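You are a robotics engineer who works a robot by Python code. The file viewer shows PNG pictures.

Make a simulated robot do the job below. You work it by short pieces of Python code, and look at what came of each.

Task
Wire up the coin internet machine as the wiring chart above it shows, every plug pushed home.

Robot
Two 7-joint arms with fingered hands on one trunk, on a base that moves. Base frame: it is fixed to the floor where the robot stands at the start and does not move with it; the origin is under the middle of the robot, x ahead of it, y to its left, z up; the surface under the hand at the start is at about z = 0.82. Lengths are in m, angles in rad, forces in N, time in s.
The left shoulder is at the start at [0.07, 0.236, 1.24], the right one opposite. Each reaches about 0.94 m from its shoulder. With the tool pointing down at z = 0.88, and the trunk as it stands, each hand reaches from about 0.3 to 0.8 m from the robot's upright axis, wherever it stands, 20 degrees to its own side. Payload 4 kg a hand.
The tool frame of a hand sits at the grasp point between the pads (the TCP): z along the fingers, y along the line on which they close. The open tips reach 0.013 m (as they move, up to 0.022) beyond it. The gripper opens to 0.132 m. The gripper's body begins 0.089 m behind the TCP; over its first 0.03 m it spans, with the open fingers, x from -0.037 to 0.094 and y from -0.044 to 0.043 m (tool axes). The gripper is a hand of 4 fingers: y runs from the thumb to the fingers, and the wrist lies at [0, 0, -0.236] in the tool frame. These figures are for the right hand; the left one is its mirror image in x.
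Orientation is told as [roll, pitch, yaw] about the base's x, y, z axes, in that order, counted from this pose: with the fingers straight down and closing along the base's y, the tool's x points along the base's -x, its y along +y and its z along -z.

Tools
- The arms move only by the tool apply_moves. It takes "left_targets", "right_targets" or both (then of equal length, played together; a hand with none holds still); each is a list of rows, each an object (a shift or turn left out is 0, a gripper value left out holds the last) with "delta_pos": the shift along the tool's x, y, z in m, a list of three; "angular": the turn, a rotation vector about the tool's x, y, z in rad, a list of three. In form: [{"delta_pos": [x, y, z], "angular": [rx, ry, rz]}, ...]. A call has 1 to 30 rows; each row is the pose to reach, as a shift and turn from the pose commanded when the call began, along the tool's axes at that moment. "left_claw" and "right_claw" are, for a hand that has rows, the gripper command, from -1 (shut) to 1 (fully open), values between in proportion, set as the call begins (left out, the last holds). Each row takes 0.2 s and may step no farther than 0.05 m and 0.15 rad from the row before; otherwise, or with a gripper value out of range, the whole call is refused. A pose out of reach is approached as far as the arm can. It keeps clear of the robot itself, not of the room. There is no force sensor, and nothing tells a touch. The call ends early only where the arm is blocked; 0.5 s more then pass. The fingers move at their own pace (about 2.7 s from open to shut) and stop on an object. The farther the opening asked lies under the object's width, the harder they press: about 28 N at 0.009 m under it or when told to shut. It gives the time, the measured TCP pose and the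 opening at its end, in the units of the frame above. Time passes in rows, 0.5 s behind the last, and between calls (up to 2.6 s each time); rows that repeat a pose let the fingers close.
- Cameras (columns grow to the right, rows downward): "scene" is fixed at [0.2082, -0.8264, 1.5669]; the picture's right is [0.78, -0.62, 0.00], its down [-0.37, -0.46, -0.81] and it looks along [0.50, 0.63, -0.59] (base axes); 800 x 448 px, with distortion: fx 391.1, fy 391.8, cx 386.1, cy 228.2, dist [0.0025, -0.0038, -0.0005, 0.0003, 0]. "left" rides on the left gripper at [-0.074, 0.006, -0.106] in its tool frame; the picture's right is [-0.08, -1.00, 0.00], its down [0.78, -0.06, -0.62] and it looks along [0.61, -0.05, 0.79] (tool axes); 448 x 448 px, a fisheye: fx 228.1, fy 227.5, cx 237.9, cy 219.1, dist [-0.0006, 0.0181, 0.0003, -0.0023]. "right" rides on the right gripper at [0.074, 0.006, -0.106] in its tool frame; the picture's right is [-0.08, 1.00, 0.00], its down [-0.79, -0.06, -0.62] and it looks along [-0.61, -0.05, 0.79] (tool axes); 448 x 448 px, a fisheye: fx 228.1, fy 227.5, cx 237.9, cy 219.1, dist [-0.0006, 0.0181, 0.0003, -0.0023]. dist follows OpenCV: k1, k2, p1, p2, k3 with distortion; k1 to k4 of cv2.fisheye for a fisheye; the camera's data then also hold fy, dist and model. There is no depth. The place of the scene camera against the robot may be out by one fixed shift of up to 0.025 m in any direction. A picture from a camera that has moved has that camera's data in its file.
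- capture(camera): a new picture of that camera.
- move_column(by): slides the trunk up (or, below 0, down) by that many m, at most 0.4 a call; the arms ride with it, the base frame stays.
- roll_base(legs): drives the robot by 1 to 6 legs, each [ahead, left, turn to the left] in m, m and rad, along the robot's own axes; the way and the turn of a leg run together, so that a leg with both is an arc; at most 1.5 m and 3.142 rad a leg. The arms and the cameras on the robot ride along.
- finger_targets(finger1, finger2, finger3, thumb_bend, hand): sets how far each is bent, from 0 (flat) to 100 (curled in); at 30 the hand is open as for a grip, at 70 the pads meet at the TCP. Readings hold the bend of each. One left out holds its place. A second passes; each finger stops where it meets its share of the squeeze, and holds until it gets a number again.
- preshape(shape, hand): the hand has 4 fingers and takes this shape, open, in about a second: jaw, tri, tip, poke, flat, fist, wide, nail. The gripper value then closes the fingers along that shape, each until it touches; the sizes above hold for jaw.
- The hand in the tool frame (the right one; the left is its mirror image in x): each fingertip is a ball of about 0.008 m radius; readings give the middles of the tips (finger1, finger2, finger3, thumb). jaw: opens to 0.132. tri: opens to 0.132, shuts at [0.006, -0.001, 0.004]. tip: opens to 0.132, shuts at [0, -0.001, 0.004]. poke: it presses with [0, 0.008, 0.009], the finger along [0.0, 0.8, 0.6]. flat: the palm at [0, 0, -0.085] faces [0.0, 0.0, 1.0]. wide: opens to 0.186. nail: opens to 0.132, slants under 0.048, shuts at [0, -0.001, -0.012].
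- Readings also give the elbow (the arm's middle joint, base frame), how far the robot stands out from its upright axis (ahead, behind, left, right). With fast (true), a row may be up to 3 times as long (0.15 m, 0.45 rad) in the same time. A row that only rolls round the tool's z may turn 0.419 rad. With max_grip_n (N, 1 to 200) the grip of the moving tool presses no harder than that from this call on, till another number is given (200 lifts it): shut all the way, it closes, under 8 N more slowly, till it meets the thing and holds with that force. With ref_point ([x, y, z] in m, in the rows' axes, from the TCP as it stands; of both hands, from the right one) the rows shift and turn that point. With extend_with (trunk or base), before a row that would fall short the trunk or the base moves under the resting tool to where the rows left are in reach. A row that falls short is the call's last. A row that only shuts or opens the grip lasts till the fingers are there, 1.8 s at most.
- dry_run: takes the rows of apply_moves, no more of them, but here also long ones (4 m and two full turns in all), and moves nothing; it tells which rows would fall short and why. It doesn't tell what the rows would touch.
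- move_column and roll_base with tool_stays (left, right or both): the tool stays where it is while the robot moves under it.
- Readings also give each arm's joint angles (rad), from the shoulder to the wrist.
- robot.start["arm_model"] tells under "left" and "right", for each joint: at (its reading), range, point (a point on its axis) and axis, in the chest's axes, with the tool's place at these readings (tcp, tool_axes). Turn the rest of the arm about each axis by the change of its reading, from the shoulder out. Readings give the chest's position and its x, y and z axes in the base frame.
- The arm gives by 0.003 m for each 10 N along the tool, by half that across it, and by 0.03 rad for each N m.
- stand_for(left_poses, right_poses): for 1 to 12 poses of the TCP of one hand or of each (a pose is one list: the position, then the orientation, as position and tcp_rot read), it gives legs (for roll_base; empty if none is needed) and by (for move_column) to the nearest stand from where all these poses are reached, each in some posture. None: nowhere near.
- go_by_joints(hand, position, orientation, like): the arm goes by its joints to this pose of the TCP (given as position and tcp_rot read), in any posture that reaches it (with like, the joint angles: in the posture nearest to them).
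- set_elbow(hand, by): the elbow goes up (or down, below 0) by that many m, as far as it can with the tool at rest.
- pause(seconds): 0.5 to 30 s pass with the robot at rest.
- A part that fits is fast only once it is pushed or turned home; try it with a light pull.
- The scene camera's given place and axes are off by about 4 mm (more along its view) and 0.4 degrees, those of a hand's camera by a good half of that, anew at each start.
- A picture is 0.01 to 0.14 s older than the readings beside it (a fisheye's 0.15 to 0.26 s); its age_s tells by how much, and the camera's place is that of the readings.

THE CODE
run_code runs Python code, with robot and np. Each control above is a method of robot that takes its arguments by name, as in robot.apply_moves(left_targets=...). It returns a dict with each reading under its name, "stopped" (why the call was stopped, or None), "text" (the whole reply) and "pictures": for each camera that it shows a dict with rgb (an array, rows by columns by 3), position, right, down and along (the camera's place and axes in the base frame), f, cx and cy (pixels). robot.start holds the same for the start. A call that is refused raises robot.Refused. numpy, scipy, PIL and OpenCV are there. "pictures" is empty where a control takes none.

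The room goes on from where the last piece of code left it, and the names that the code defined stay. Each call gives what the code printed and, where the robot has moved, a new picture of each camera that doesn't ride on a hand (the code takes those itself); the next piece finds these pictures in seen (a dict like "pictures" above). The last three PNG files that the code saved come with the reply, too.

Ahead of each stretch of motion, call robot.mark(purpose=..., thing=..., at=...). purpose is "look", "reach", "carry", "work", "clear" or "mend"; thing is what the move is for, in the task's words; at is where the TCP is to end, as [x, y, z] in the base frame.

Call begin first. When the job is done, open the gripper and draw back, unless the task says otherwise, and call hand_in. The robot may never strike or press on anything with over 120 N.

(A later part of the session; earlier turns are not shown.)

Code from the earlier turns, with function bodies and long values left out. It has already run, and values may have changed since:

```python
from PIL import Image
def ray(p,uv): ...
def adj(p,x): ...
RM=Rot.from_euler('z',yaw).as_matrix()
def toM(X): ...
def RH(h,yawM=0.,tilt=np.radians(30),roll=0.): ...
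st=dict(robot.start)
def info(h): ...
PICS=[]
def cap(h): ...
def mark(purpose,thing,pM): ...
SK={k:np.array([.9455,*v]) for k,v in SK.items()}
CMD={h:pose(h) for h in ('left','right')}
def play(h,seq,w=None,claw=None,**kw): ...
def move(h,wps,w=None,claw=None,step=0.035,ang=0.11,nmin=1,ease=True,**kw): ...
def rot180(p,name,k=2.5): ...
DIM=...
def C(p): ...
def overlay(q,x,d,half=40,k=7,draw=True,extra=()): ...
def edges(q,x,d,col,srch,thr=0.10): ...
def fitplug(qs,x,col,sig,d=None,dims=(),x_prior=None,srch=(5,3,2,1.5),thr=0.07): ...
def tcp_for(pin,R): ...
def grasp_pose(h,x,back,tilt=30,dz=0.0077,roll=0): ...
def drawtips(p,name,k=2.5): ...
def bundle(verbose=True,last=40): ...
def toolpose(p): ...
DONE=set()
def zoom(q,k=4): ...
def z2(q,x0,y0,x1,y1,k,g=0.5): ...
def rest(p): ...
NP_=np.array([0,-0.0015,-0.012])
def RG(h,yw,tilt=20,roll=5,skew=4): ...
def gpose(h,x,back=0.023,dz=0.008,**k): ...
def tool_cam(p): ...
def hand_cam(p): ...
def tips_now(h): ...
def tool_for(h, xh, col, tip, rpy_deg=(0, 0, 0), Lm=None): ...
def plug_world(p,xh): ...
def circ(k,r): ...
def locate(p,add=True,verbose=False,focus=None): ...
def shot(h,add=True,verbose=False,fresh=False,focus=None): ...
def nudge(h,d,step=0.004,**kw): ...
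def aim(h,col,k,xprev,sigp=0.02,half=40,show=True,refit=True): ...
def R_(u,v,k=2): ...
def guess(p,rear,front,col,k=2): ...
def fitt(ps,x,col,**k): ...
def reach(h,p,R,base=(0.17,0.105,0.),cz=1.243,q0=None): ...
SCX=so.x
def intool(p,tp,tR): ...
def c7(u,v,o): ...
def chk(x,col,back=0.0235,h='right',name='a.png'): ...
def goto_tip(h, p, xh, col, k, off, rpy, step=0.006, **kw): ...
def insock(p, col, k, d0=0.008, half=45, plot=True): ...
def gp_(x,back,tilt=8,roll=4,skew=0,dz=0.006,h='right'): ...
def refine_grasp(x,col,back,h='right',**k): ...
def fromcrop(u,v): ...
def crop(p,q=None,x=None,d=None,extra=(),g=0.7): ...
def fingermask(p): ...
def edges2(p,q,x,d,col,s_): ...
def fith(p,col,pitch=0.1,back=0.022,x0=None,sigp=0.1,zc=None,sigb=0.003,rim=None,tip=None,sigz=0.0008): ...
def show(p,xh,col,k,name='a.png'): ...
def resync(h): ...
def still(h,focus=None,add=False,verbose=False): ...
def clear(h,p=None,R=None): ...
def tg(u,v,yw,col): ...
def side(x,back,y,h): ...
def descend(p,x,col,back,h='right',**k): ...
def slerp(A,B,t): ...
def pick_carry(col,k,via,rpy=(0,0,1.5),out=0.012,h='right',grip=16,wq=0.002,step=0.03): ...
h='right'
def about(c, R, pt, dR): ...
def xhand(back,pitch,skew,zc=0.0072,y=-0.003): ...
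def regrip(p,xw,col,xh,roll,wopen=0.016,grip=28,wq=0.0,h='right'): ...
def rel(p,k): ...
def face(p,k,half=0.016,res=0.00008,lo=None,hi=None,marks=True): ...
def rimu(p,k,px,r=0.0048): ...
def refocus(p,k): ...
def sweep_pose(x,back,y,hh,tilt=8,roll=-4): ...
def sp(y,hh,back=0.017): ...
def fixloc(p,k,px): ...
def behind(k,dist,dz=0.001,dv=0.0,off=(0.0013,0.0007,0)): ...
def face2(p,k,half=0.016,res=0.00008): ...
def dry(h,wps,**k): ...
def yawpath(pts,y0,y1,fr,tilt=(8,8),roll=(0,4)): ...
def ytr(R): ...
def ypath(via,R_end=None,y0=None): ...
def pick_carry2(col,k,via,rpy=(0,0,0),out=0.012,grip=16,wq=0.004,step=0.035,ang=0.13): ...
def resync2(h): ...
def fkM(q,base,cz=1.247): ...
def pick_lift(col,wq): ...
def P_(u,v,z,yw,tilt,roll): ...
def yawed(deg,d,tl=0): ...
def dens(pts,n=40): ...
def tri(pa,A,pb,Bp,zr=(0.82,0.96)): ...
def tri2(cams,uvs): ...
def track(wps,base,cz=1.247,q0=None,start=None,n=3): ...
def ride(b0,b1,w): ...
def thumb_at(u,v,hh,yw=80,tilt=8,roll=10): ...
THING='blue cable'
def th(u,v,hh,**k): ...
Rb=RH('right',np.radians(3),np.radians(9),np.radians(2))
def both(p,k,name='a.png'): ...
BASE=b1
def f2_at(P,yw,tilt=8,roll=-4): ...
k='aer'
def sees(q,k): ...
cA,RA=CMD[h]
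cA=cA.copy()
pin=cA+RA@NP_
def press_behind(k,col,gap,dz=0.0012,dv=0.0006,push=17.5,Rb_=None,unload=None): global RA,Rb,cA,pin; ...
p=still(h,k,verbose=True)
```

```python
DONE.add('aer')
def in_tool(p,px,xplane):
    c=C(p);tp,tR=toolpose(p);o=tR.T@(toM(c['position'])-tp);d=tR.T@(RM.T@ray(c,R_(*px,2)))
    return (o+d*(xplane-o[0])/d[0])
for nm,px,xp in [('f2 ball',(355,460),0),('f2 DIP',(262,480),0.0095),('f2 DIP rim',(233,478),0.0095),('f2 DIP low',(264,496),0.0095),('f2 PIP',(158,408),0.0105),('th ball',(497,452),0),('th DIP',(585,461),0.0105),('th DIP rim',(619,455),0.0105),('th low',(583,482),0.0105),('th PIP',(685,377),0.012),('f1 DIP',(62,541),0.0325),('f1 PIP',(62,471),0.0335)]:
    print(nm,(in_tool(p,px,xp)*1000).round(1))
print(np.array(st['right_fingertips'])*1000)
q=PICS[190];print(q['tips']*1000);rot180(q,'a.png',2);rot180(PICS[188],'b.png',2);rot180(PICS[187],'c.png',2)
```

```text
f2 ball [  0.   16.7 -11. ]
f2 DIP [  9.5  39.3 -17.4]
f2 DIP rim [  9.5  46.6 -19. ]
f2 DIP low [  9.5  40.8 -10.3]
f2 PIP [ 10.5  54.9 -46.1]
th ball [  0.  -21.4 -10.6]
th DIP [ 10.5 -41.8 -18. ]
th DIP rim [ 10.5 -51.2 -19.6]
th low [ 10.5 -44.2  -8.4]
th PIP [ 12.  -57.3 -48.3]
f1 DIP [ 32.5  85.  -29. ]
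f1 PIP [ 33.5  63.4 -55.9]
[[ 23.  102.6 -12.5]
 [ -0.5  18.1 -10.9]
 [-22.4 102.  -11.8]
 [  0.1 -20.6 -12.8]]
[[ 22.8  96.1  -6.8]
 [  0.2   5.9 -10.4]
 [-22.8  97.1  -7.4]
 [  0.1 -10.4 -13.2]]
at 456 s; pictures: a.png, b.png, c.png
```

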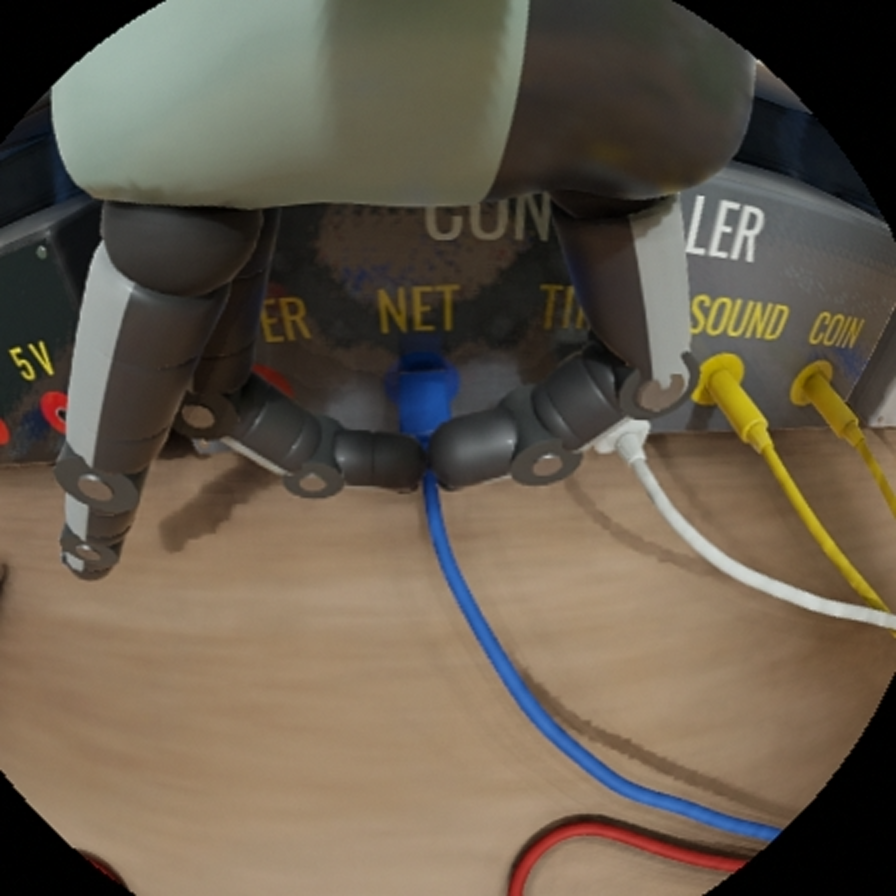

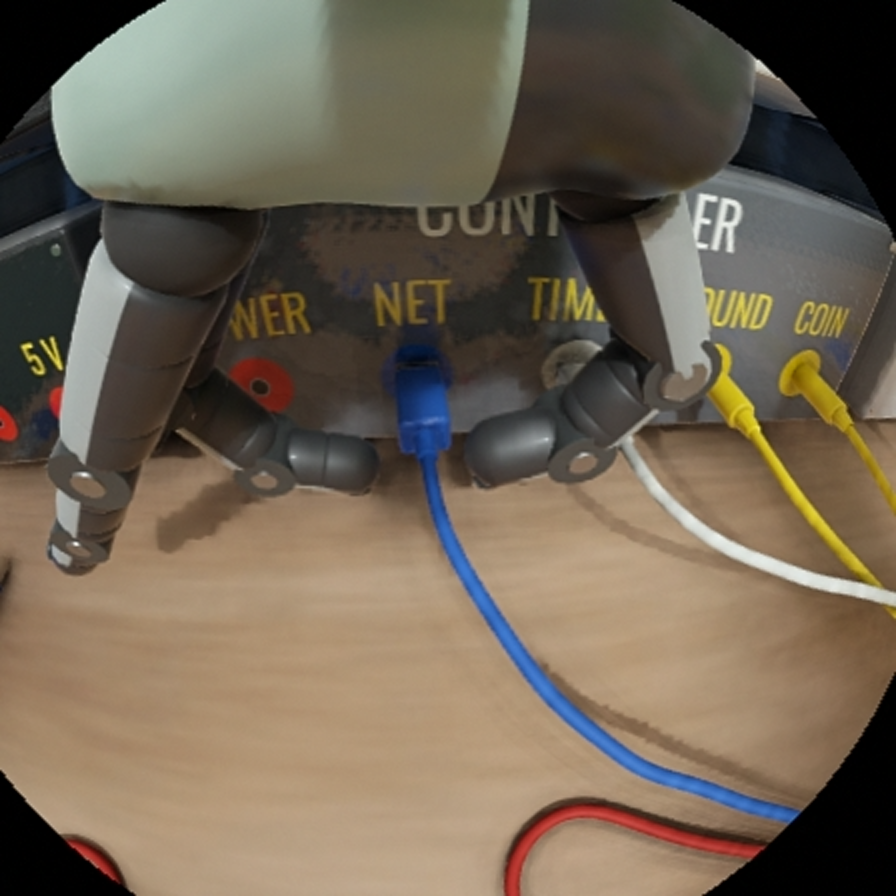

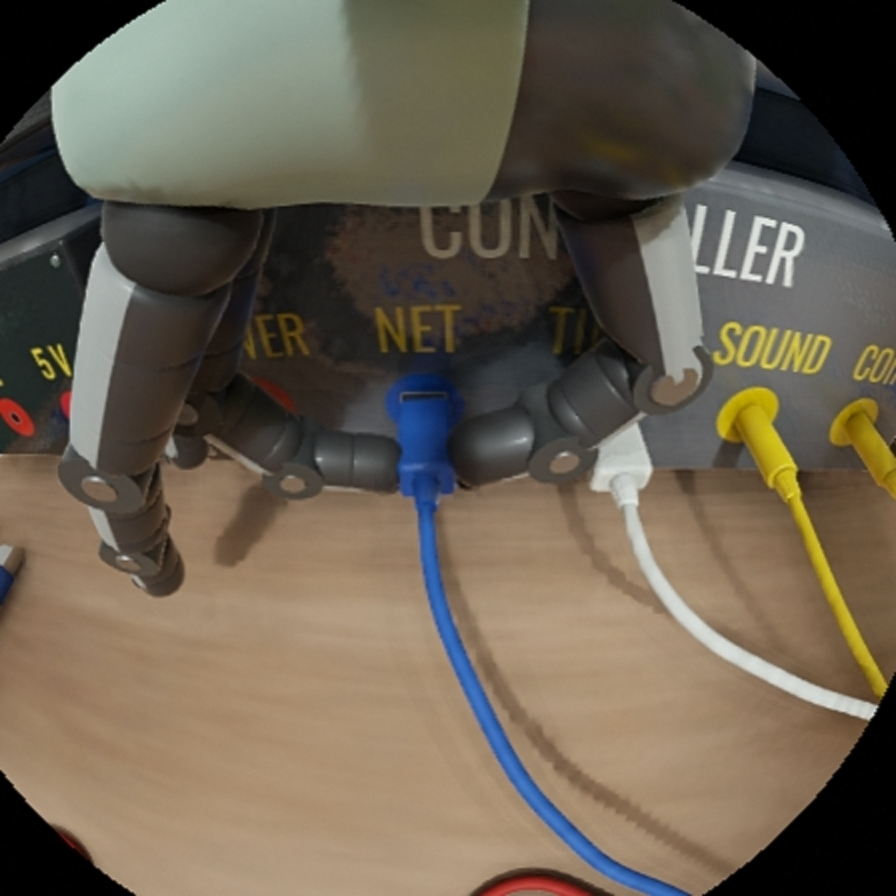

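```python
Rb=RH('right',np.radians(2),np.radians(9),np.radians(0))
c0=CMD[h][0].copy()
wps=[(c0+[-0.006,0,0.022],None),P_(0.865,-0.02,1.02,2,9,0),P_(0.868,0.014,0.93,2,9,0),behind('cTIM',0.046,0.02,-0.004)]
dry(h,wps+[behind('cTIM',0.025,0.002),behind('cNET',0.05,0.02),behind('cNET',0.024,0.001)])
print(track(wps+[behind('cTIM',0.025,0.002),behind('cNET',0.024,0.001)],BASE,start=CMD[h]))
```

```text
13 every row is in reach
right fingertips at the last pose, as now bent (base frame): [[0.904, -0.073, 0.87], [0.907, -0.16, 0.872], [0.948, -0.085, 0.877], [0.897, -0.199, 0.874]]
Traceback (most recent call last):
  File "code246", line 5, in <module>
    print(track(wps+[behind('cTIM',0.025,0.002),behind('cNET',0.024,0.001)],BASE,start=CMD[h]))
          ~~~~~^^^^^^^^^^^^^^^^^^^^^^^^^^^^^^^^^^^^^^^^^^^^^^^^^^^^^^^^^^^^^^^^^^^^^^^^^^^^^^^
  File "code200", line 7, in track
    for t in np.linspace(0,1,n+1)[1:]:pts.append((a[0]*(1-t)+b[0]*t,slerp(a[1],b[1],t)))
                                                                    ~~~~~^^^^^^^^^^^^^
  File "code97", line 2, in slerp
    def slerp(A,B,t): return Slerp([0,1],Rot.from_matrix([A,B]))(t).as_matrix()
                                         ~~~~~~~~~~~~~~~^^^^^^^
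ValueError: setting an array element with a sequence. The requested array has an inhomogeneous shape after 1 dimensions. The detected shape was (2,) + inhomogeneous part.
at 456 s; pictures: scene
```

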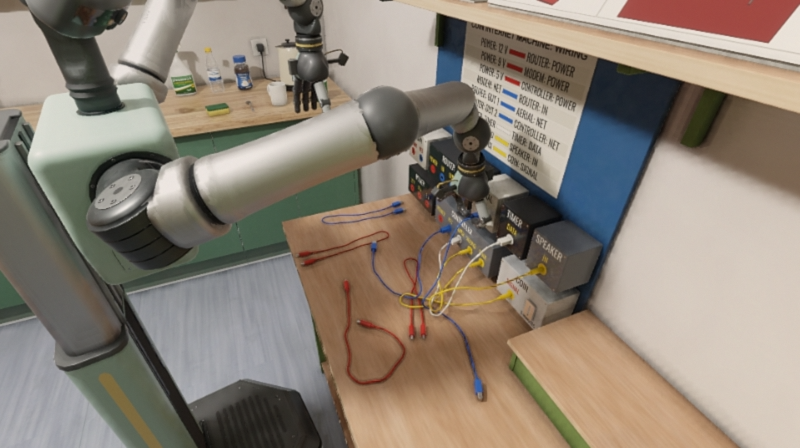

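```python
k='cTIM';THING='white cable'
wps=[(c0+[-0.006,0,0.022],Rb),P_(0.872,0.0,1.02,2,9,0),P_(0.872,0.016,0.95,2,9,0),behind('cTIM',0.046,0.022,-0.004),behind('cTIM',0.041,0.003,-0.0045)]
mark('mend',THING,wps[-1][0])
move(h,wps[:4],step=0.028,w=0.016);move(h,wps[4:],step=0.008)
p=still(h,k);p=refocus(p,k);print(rel(p,k),((toolpose(p)[0]-CMD[h][0])*1000).round(1));xw=insock(p,'w',k,d0=0.0025);rot180(p,'b.png',2)
```

```text
rings [('cTIM', 48, 0.0121)] n [-0.0002 -0.0015  0.     -0.0006  0.0001 -0.001 ]
[-42.   -5.7   3.4] [ 0.3 -0.5  0.4]
cTIM gap mm 3.4 (sd 0.5) pitch -0.7 (sd 0.8) yaw 7.1 n 101
at 460 s; pictures: scene, a.png, b.png
```

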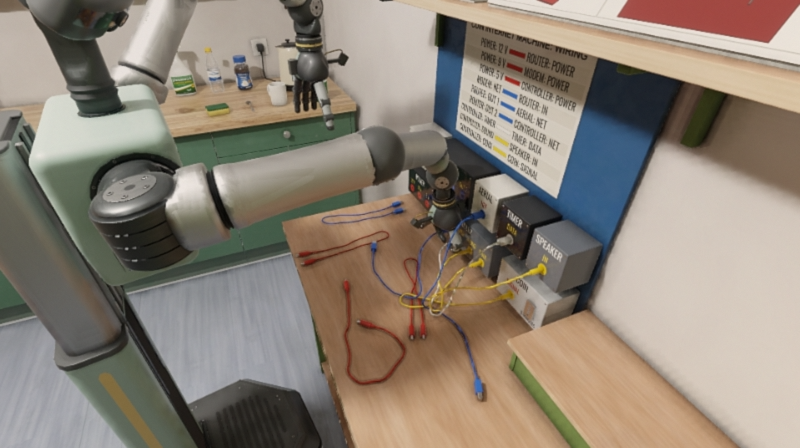

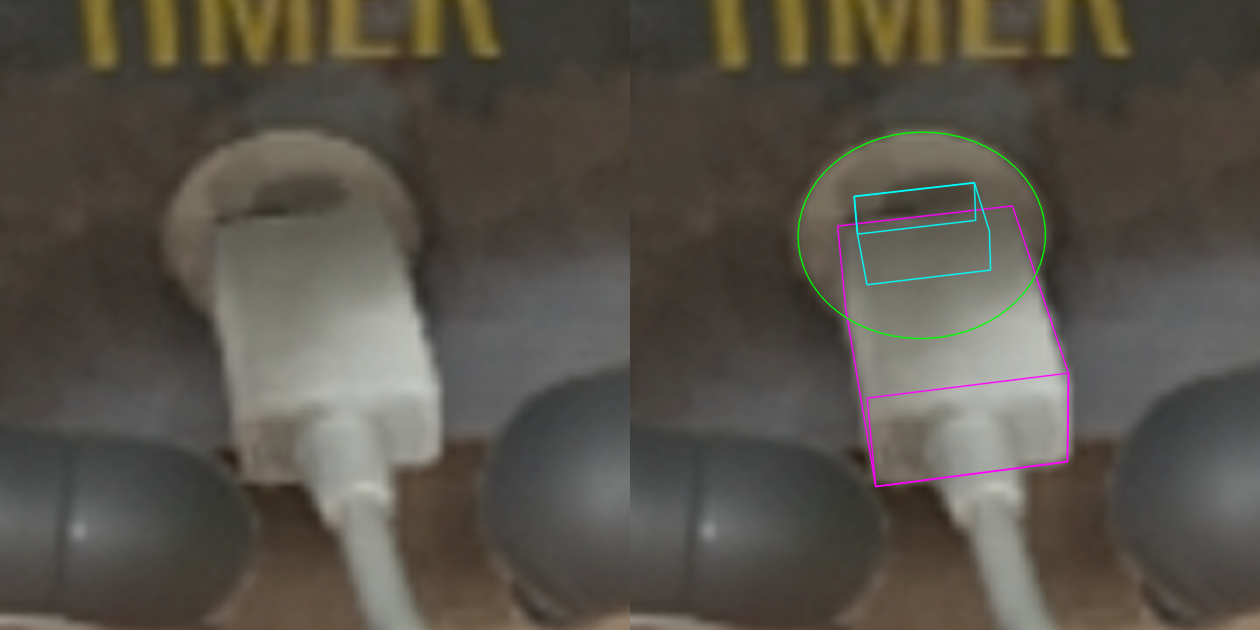

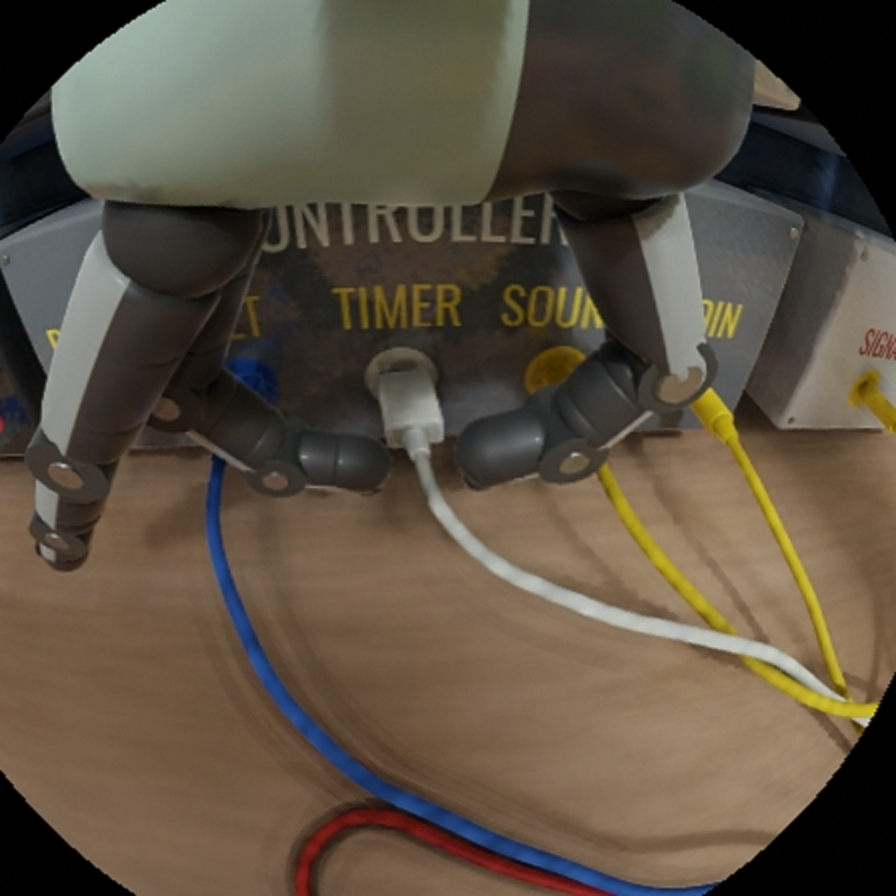

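```python
cA,RA=CMD[h];cA=cA.copy();pin=cA+RA@NP_
play(h,[yawed(0,[1,0.5,-2.0])],w=0.0,max_grip_n=28)
play(h,[yawed(0,[3,3.5,-2.0]),yawed(0,[6,6.2,-2.0]),yawed(0,[10,6.6,-2.1],-0.5),yawed(0,[14,5.6,-2.3],-1),yawed(0,[17,6.4,-2.3],-1.5),yawed(0,[19.5,5.6,-2.5],-2)])
p=still(h,k);p=refocus(p,k);print(rel(p,k),clear(h,*toolpose(p)),((toolpose(p)[0]-CMD[h][0])*1000).round(1));insock(p,'w',k,d0=0.001,plot=False);both(p,k)
```

```text
rings [('cTIM', 53, 0.0121)] n [ 0.0001 -0.0002  0.0002 -0.0002 -0.0004 -0.0001]
[-33.6   2.   -0.7] [51.4 26.3  5.4 25. ] [-10.9   1.6  -1.2]
cTIM gap mm 2.8 (sd 0.4) pitch -4.8 (sd 2.0) yaw -2.0 n 71
cTIM cam rel [-118.    7.   84.]
at 463 s; pictures: scene, a.png
```

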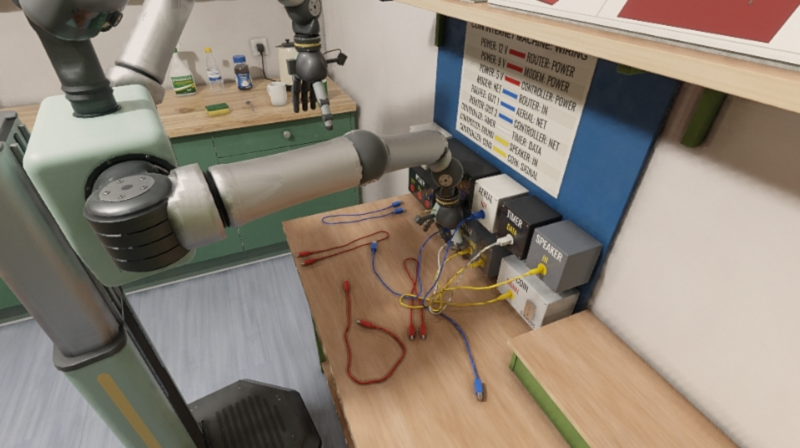

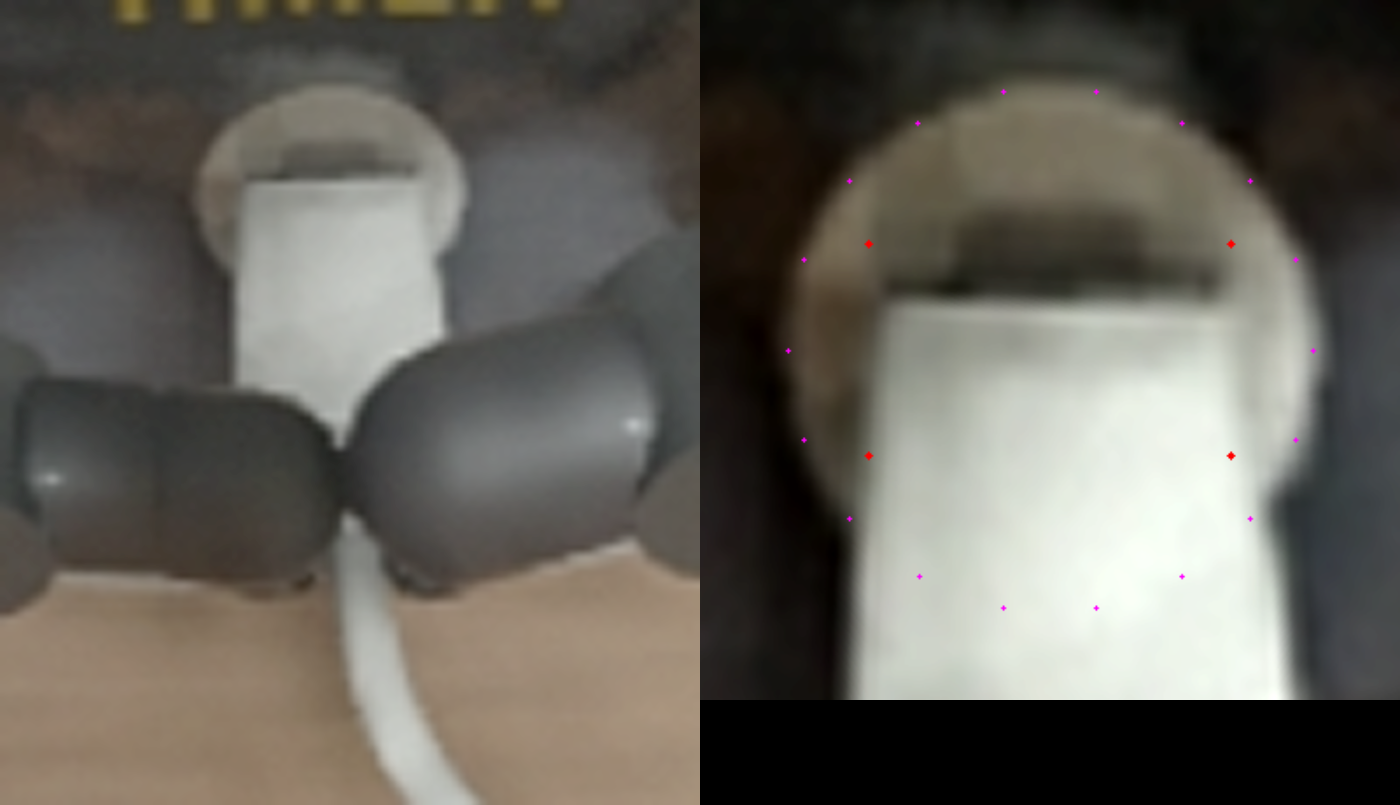

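```python
play(h,[yawed(0,[14,5.2,-0.5],-1),yawed(0,[14,4.8,0.6],-1),yawed(0,[17,4.4,0.6],-1.5),yawed(0,[19.5,4.4,0.4],-2)])
p=still(h,k);p=refocus(p,k);print(rel(p,k),clear(h,*toolpose(p)),((toolpose(p)[0]-CMD[h][0])*1000).round(1));insock(p,'w',k,d0=0.001,plot=False);both(p,k)
```

```text
rings [('cTIM', 53, 0.0122)] n [-0.0003 -0.0003 -0.0002 -0.0001  0.0004 -0.0004]
[-33.8   1.3   1.4] [51.6 26.5  5.9 25.1] [-11.1   2.1  -2. ]
cTIM gap mm 1.8 (sd 0.4) pitch -4.8 (sd 2.2) yaw -1.6 n 69
cTIM cam rel [-118.    6.   87.]
at 465 s; pictures: scene, a.png
```

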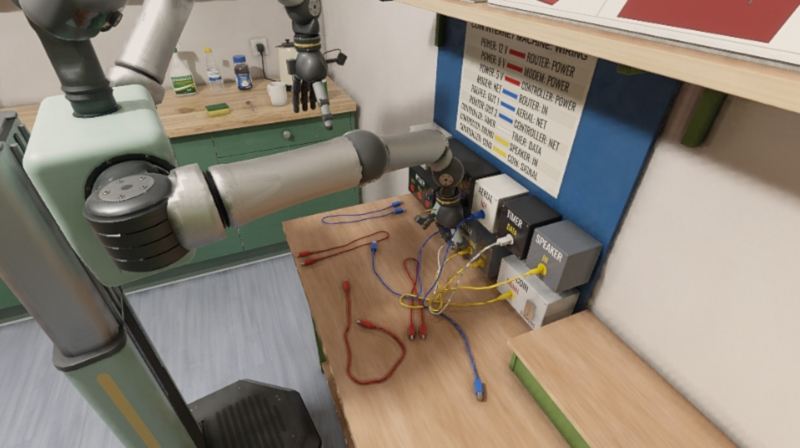

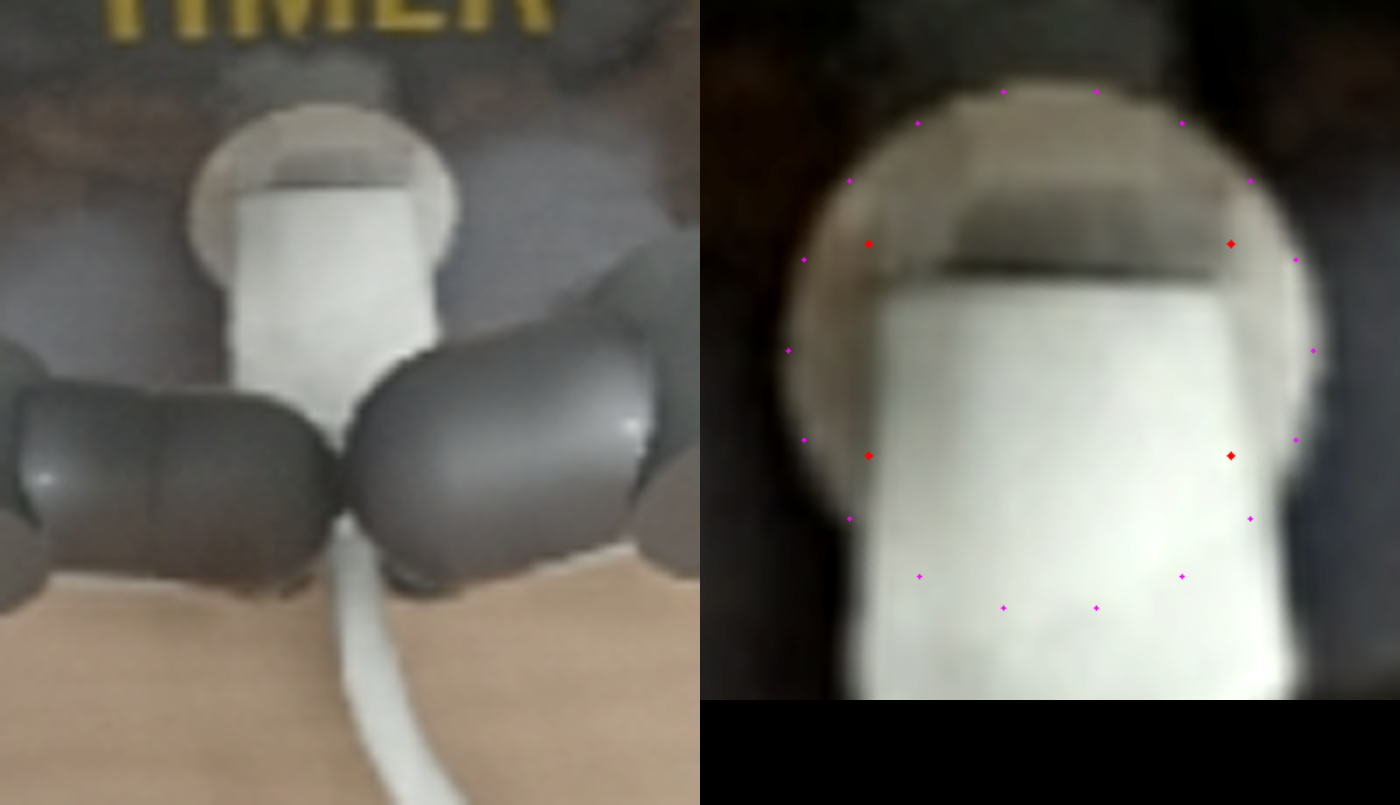

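```python
play(h,[yawed(0,[14,4.8,2.2],-1),yawed(0,[14,4.6,3.2],-1),yawed(0,[17,3.8,3.0],-1.5),yawed(0,[19.5,3.6,2.8],-2)])
p=still(h,k);p=refocus(p,k);print(rel(p,k),clear(h,*toolpose(p)),((toolpose(p)[0]-CMD[h][0])*1000).round(1));insock(p,'w',k,d0=0.001,plot=False);both(p,k)
```

```text
rings [('cTIM', 53, 0.0122)] n [ 0.0001  0.0003  0.      0.0002 -0.0001  0.0004]
[-33.7   0.9   3.2] [50.  26.4  4.9 25.4] [-11.    2.4  -2.7]
cTIM gap mm 1.2 (sd 0.4) pitch -4.7 (sd 2.4) yaw -0.4 n 63
cTIM cam rel [-118.    6.   89.]
at 466 s; pictures: scene, a.png
```

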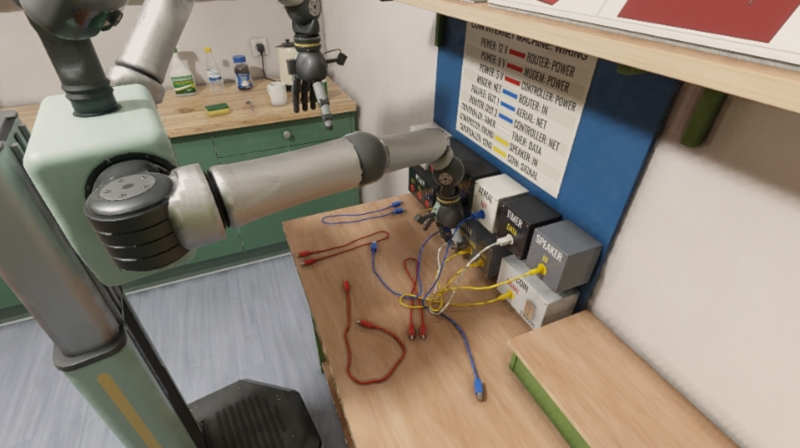

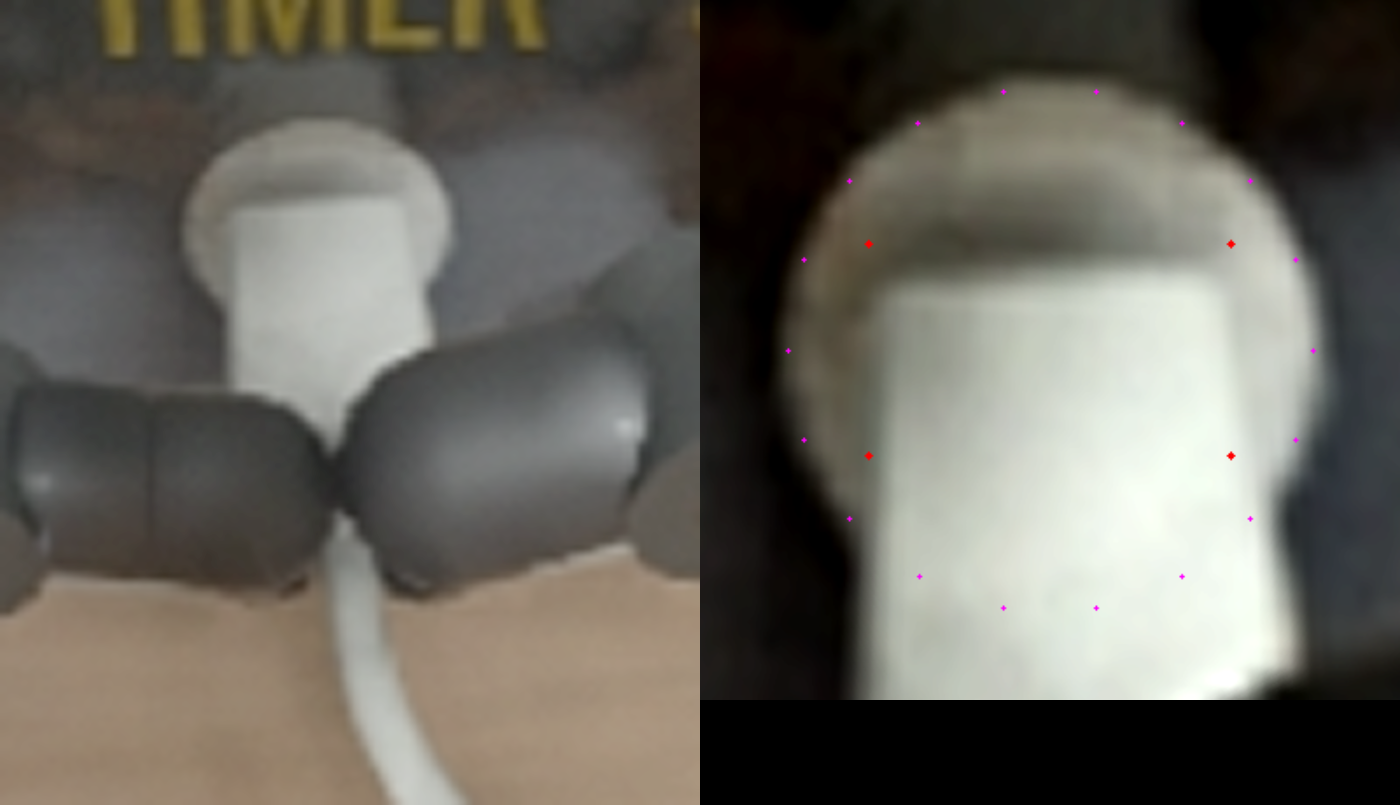

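```python
play(h,[yawed(0,[14,4.7,1.4],-1),yawed(0,[8.5,5.9,0.0],0)])
play(h,[CMD[h]],w=0.014)
p=still(h,k);p=refocus(p,k);print(rel(p,k),((toolpose(p)[0]-CMD[h][0])*1000).round(1));insock(p,'w',k,d0=0.001,plot=True);both(p,k,'b.png')
```

```text
rings [('cTIM', 52, 0.0122)] n [ 0.0002 -0.0008  0.0007 -0.0007 -0.0008 -0.0006]
[-32.7   0.5   2.8] [ 1.1 -0.2 -0.2]
cTIM gap mm 1.4 (sd 0.4) pitch -1.1 (sd 0.7) yaw 0.7 n 109
cTIM cam rel [-121.    5.   84.]
at 469 s; pictures: scene, a.png, b.png
```

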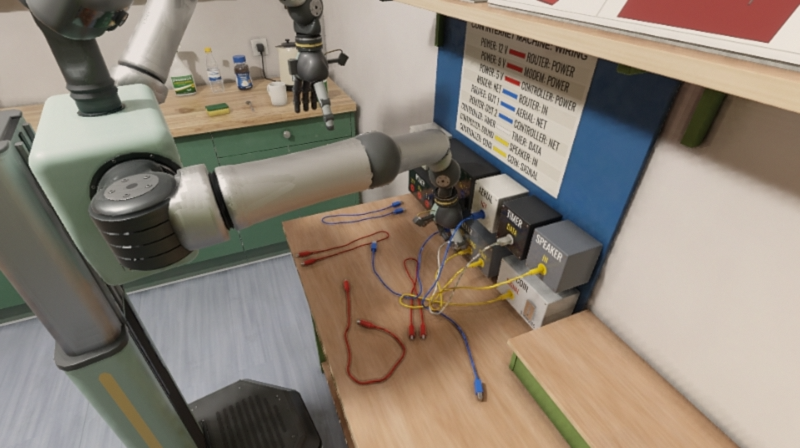

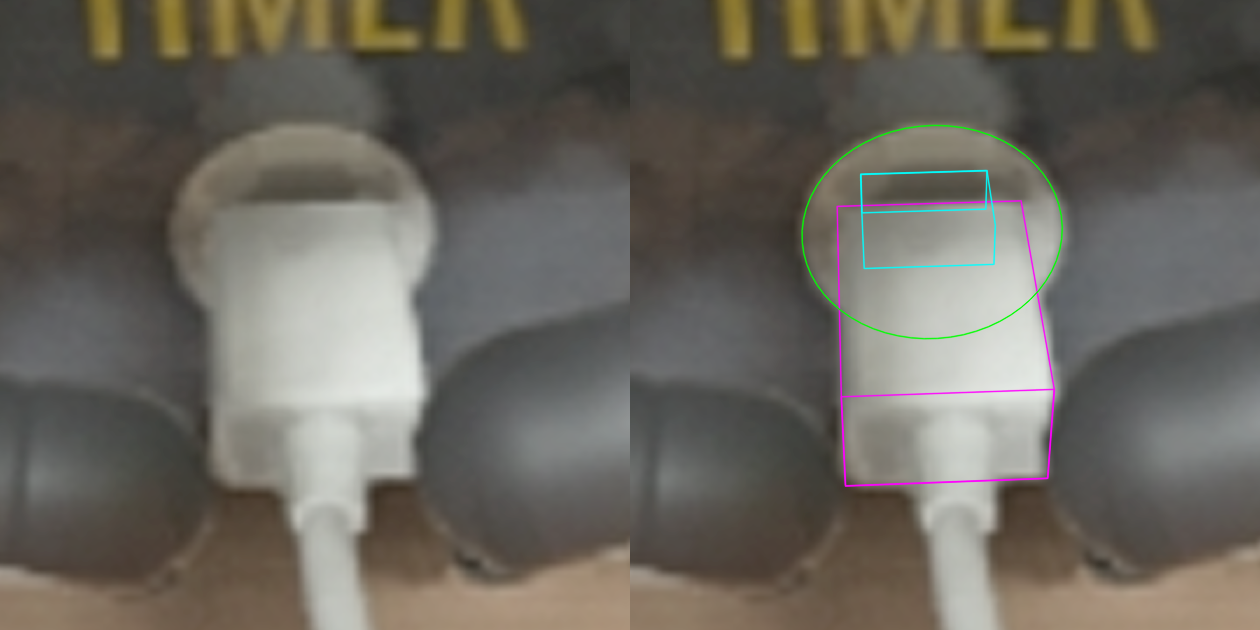

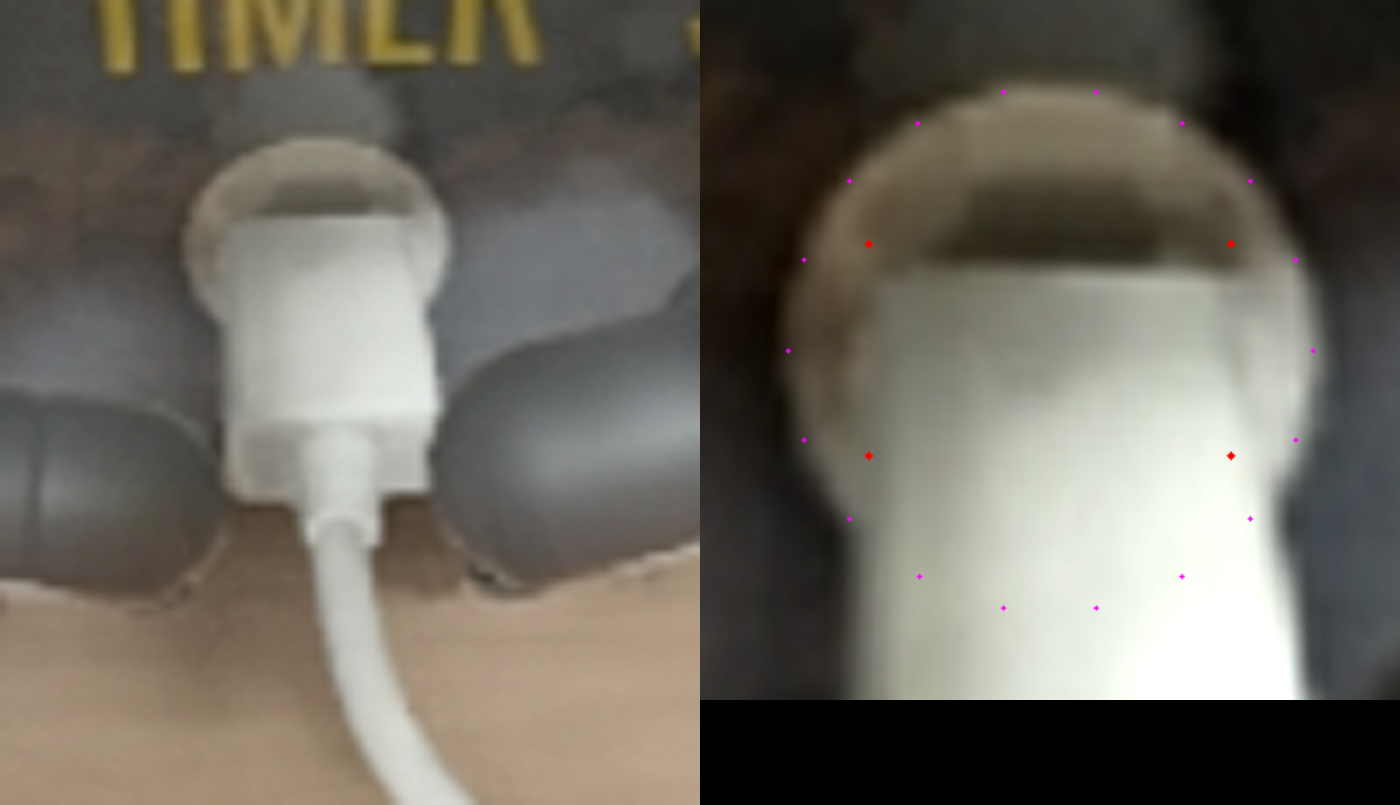

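```python
k='cNET';THING='blue cable'
Rb=RH('right',np.radians(2),np.radians(9),np.radians(-2))
wps=[behind('cTIM',0.043,0.008,0.0003),behind('cTIM',0.046,0.026,0.008),behind(k,0.044,0.026,-0.006),behind(k,0.04,0.008,0.0005),behind(k,0.0385,0.003,0.0008)]
mark('mend',THING,wps[-1][0])
move(h,wps,step=0.016)
p=still(h,k);p=refocus(p,k);print(rel(p,k),((toolpose(p)[0]-CMD[h][0])*1000).round(1));xw=insock(p,'b',k,d0=0.002);both(p,k,'b.png')
```

```text
rings [] n [0. 0. 0. 0. 0. 0.]
[-38.6   0.7   2.9] [ 1.2  0.6 -0.1]
cNET gap mm 2.8 (sd 0.7) pitch 0.6 (sd 1.3) yaw 0.1 n 92
cNET cam rel [-127.    7.   84.]
at 472 s; pictures: scene, a.png, b.png
```

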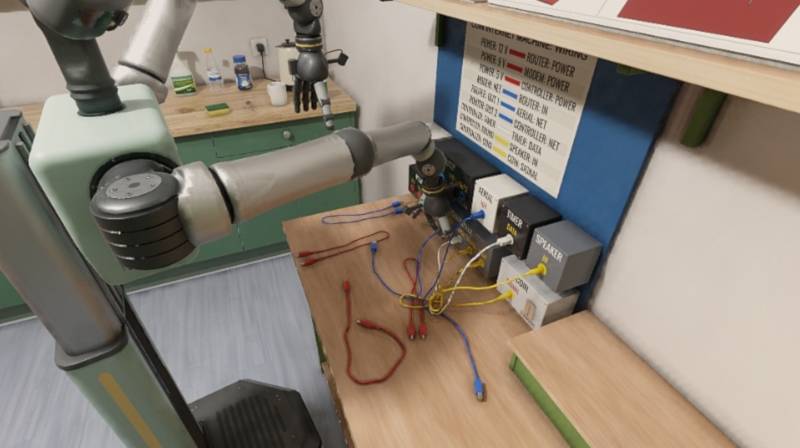

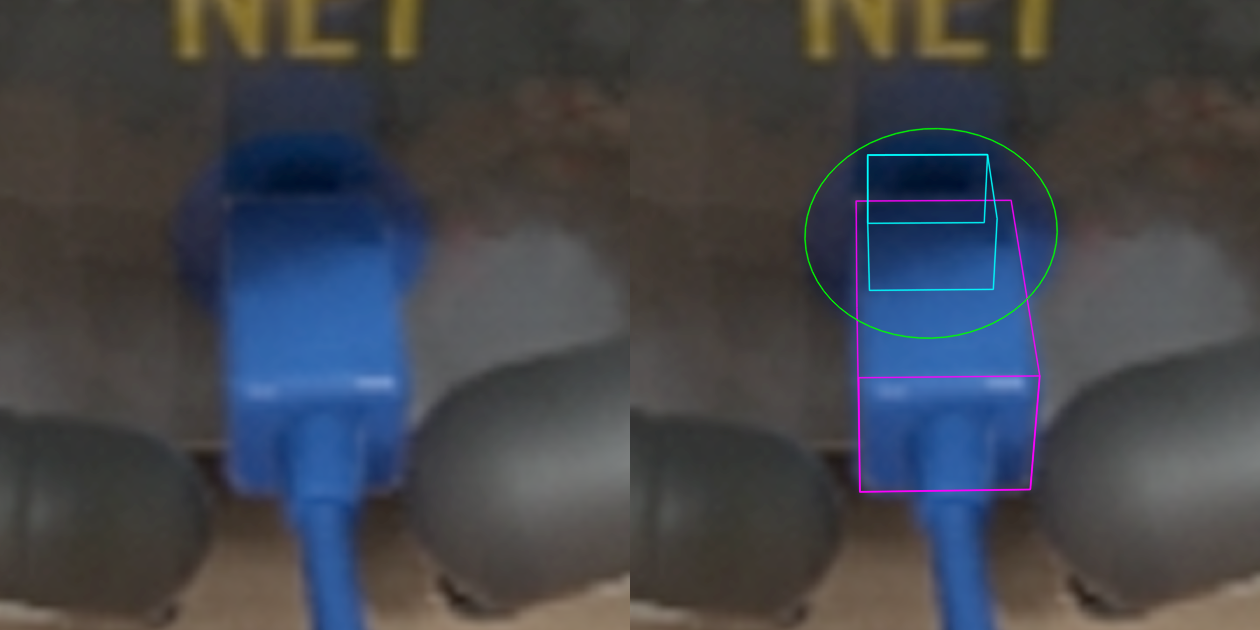

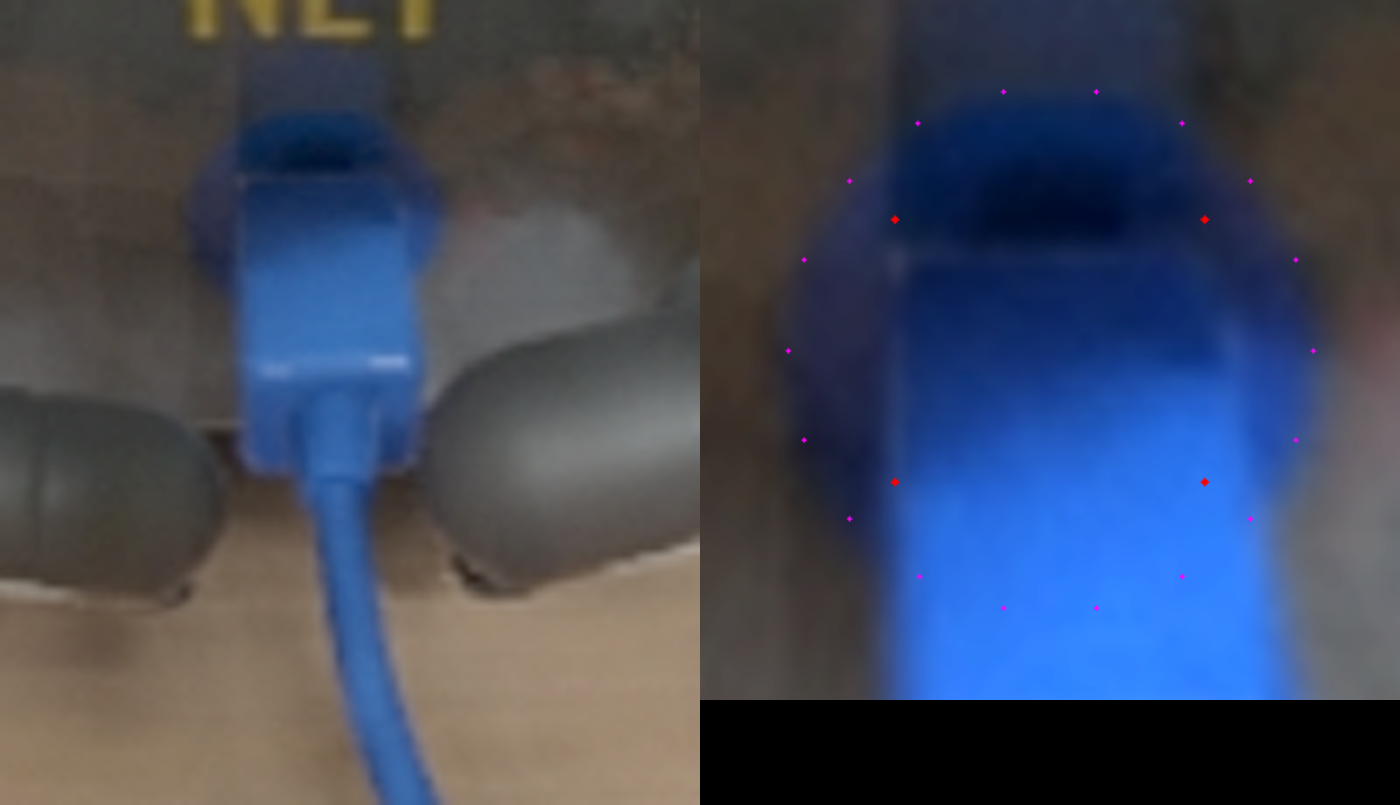

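```python
cA,RA=CMD[h];cA=cA.copy();pin=cA+RA@NP_
play(h,[yawed(0,[1.5,-0.2,-2.2])],w=0.0,max_grip_n=28)
play(h,[yawed(0,[5,-0.2,-2.2]),yawed(0,[9,-0.4,-1.8],-0.7),yawed(0,[12.5,-1.2,-1.2],-1.4),yawed(0,[15.5,-1.2,-0.8],-2)])
p=still(h,k);p=refocus(p,k);print(rel(p,k),clear(h,*toolpose(p)),((toolpose(p)[0]-CMD[h][0])*1000).round(1));insock(p,'b',k,d0=0.001,plot=False);both(p,k)
```

```text
rings [('5V', 55, 0.0121)] n [ 0.0001 -0.0004 -0.0002 -0.0005  0.0002 -0.0007]
[-33.6   2.4  -0.4] [49.5 25.6  3.7 25.8] [-9.3  3.5 -2.6]
cNET gap mm 0.6 (sd 0.4) pitch 0.5 (sd 1.8) yaw -1.3 n 80
cNET cam rel [-119.   10.   83.]
at 474 s; pictures: scene, a.png
```

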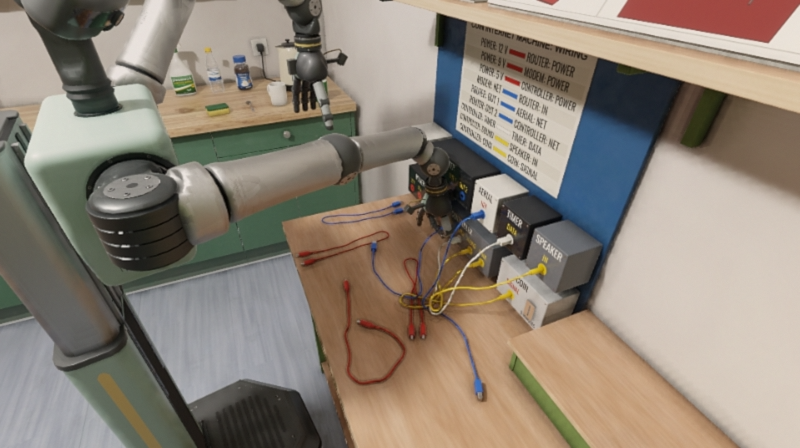

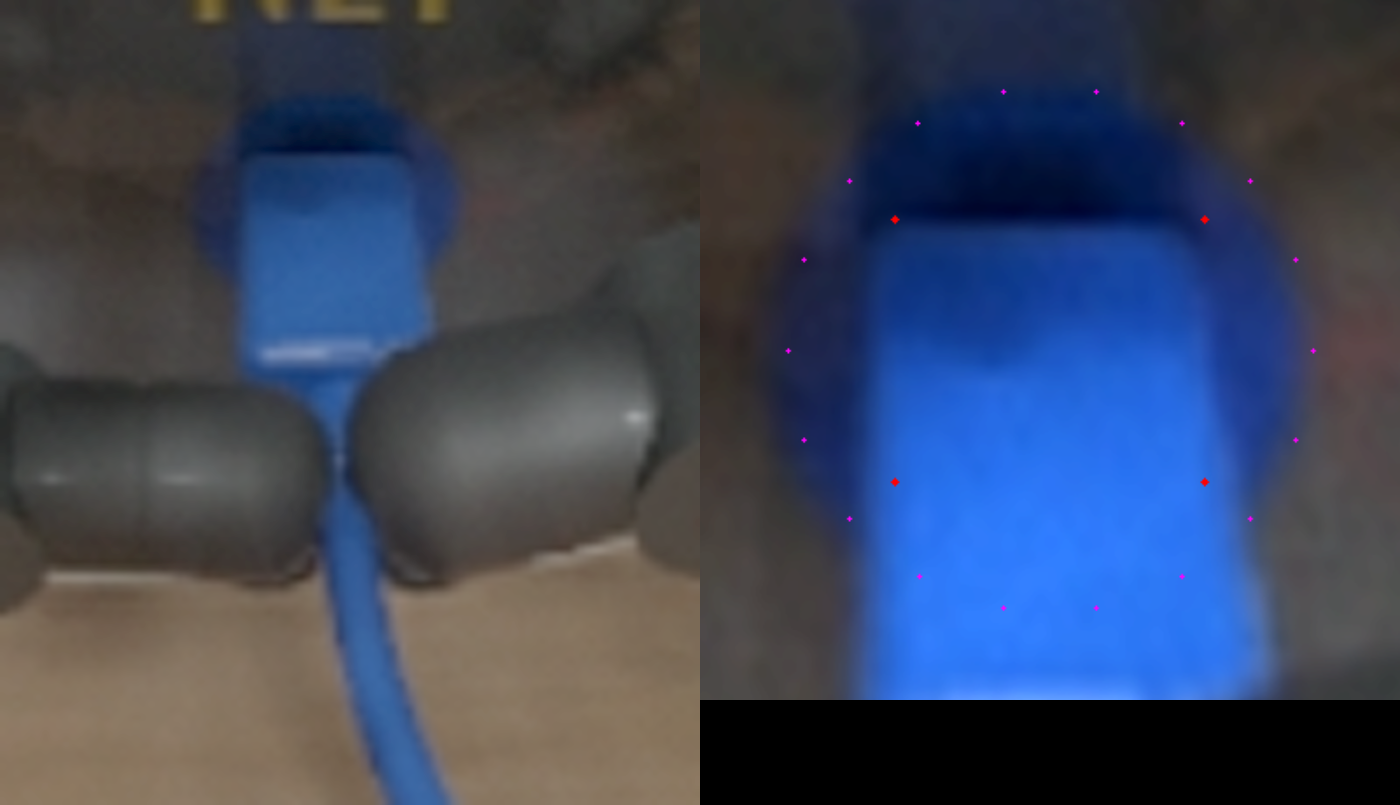

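```python
play(h,[yawed(0,[10.5,-0.6,-1.7],-1),yawed(0,[5.2,0.0,-2.5],0)])
play(h,[CMD[h]],w=0.014)
p=still(h,k);p=refocus(p,k);insock(p,'b',k,d0=0.001,plot=False);both(p,k,'c.png')
ps=cap('scene');sc=adj(ps,SCX)
x=tg(0.7345,0.152,68,'b')
g,Rg=gp_(x,0.024,roll=3)
mark('reach',THING,g)
wps=[behind(k,0.043,0.01,0.0005),P_(0.87,0.085,0.895,10,9,0),P_(0.78,0.12,0.885,45,8,3),(g+[0,0,0.035],Rg)]
move(h,wps[:1],step=0.012,ease=False);move(h,wps[1:],step=0.03,w=0.024,ang=0.13);info(h)
p=still(h,verbose=True);x=fitt([p],x,'b');rot180(p,'a.png',2);Image.fromarray(overlay(C(p),x,DIM['b'],half=35,k=7)).save('b.png')
```

```text
rings [('cPOW', 41, 0.0121)] n [-0.     -0.0003 -0.0001 -0.0002  0.0001 -0.0004]
cNET gap mm 2.2 (sd 0.6) pitch 3.0 (sd 1.3) yaw -0.6 n 87
cNET cam rel [-127.    7.   81.]
right t 481.6 M [0.7206 0.1335 0.8484] rpy [ 0.046  -0.144   1.1822] w 0.0232 bend [1.0, 68.0, 0.0, 51.0] q [ 1.7   0.17 -2.05  1.48 -0.97  0.16  0.31] elb [ 0.6255 -0.1619  1.2744]
rings [('cPOW', 72, 0.012)] n [-0.     -0.0006 -0.0001 -0.0003  0.0002 -0.0015]
fit [0.7351 0.1497 0.827  0.0024 0.001  1.1365] sd [0.0002 0.0003 0.0003 0.0094 0.005  0.0099] n [96] {}
at 482 s; pictures: scene, c.png, a.png, b.png
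```

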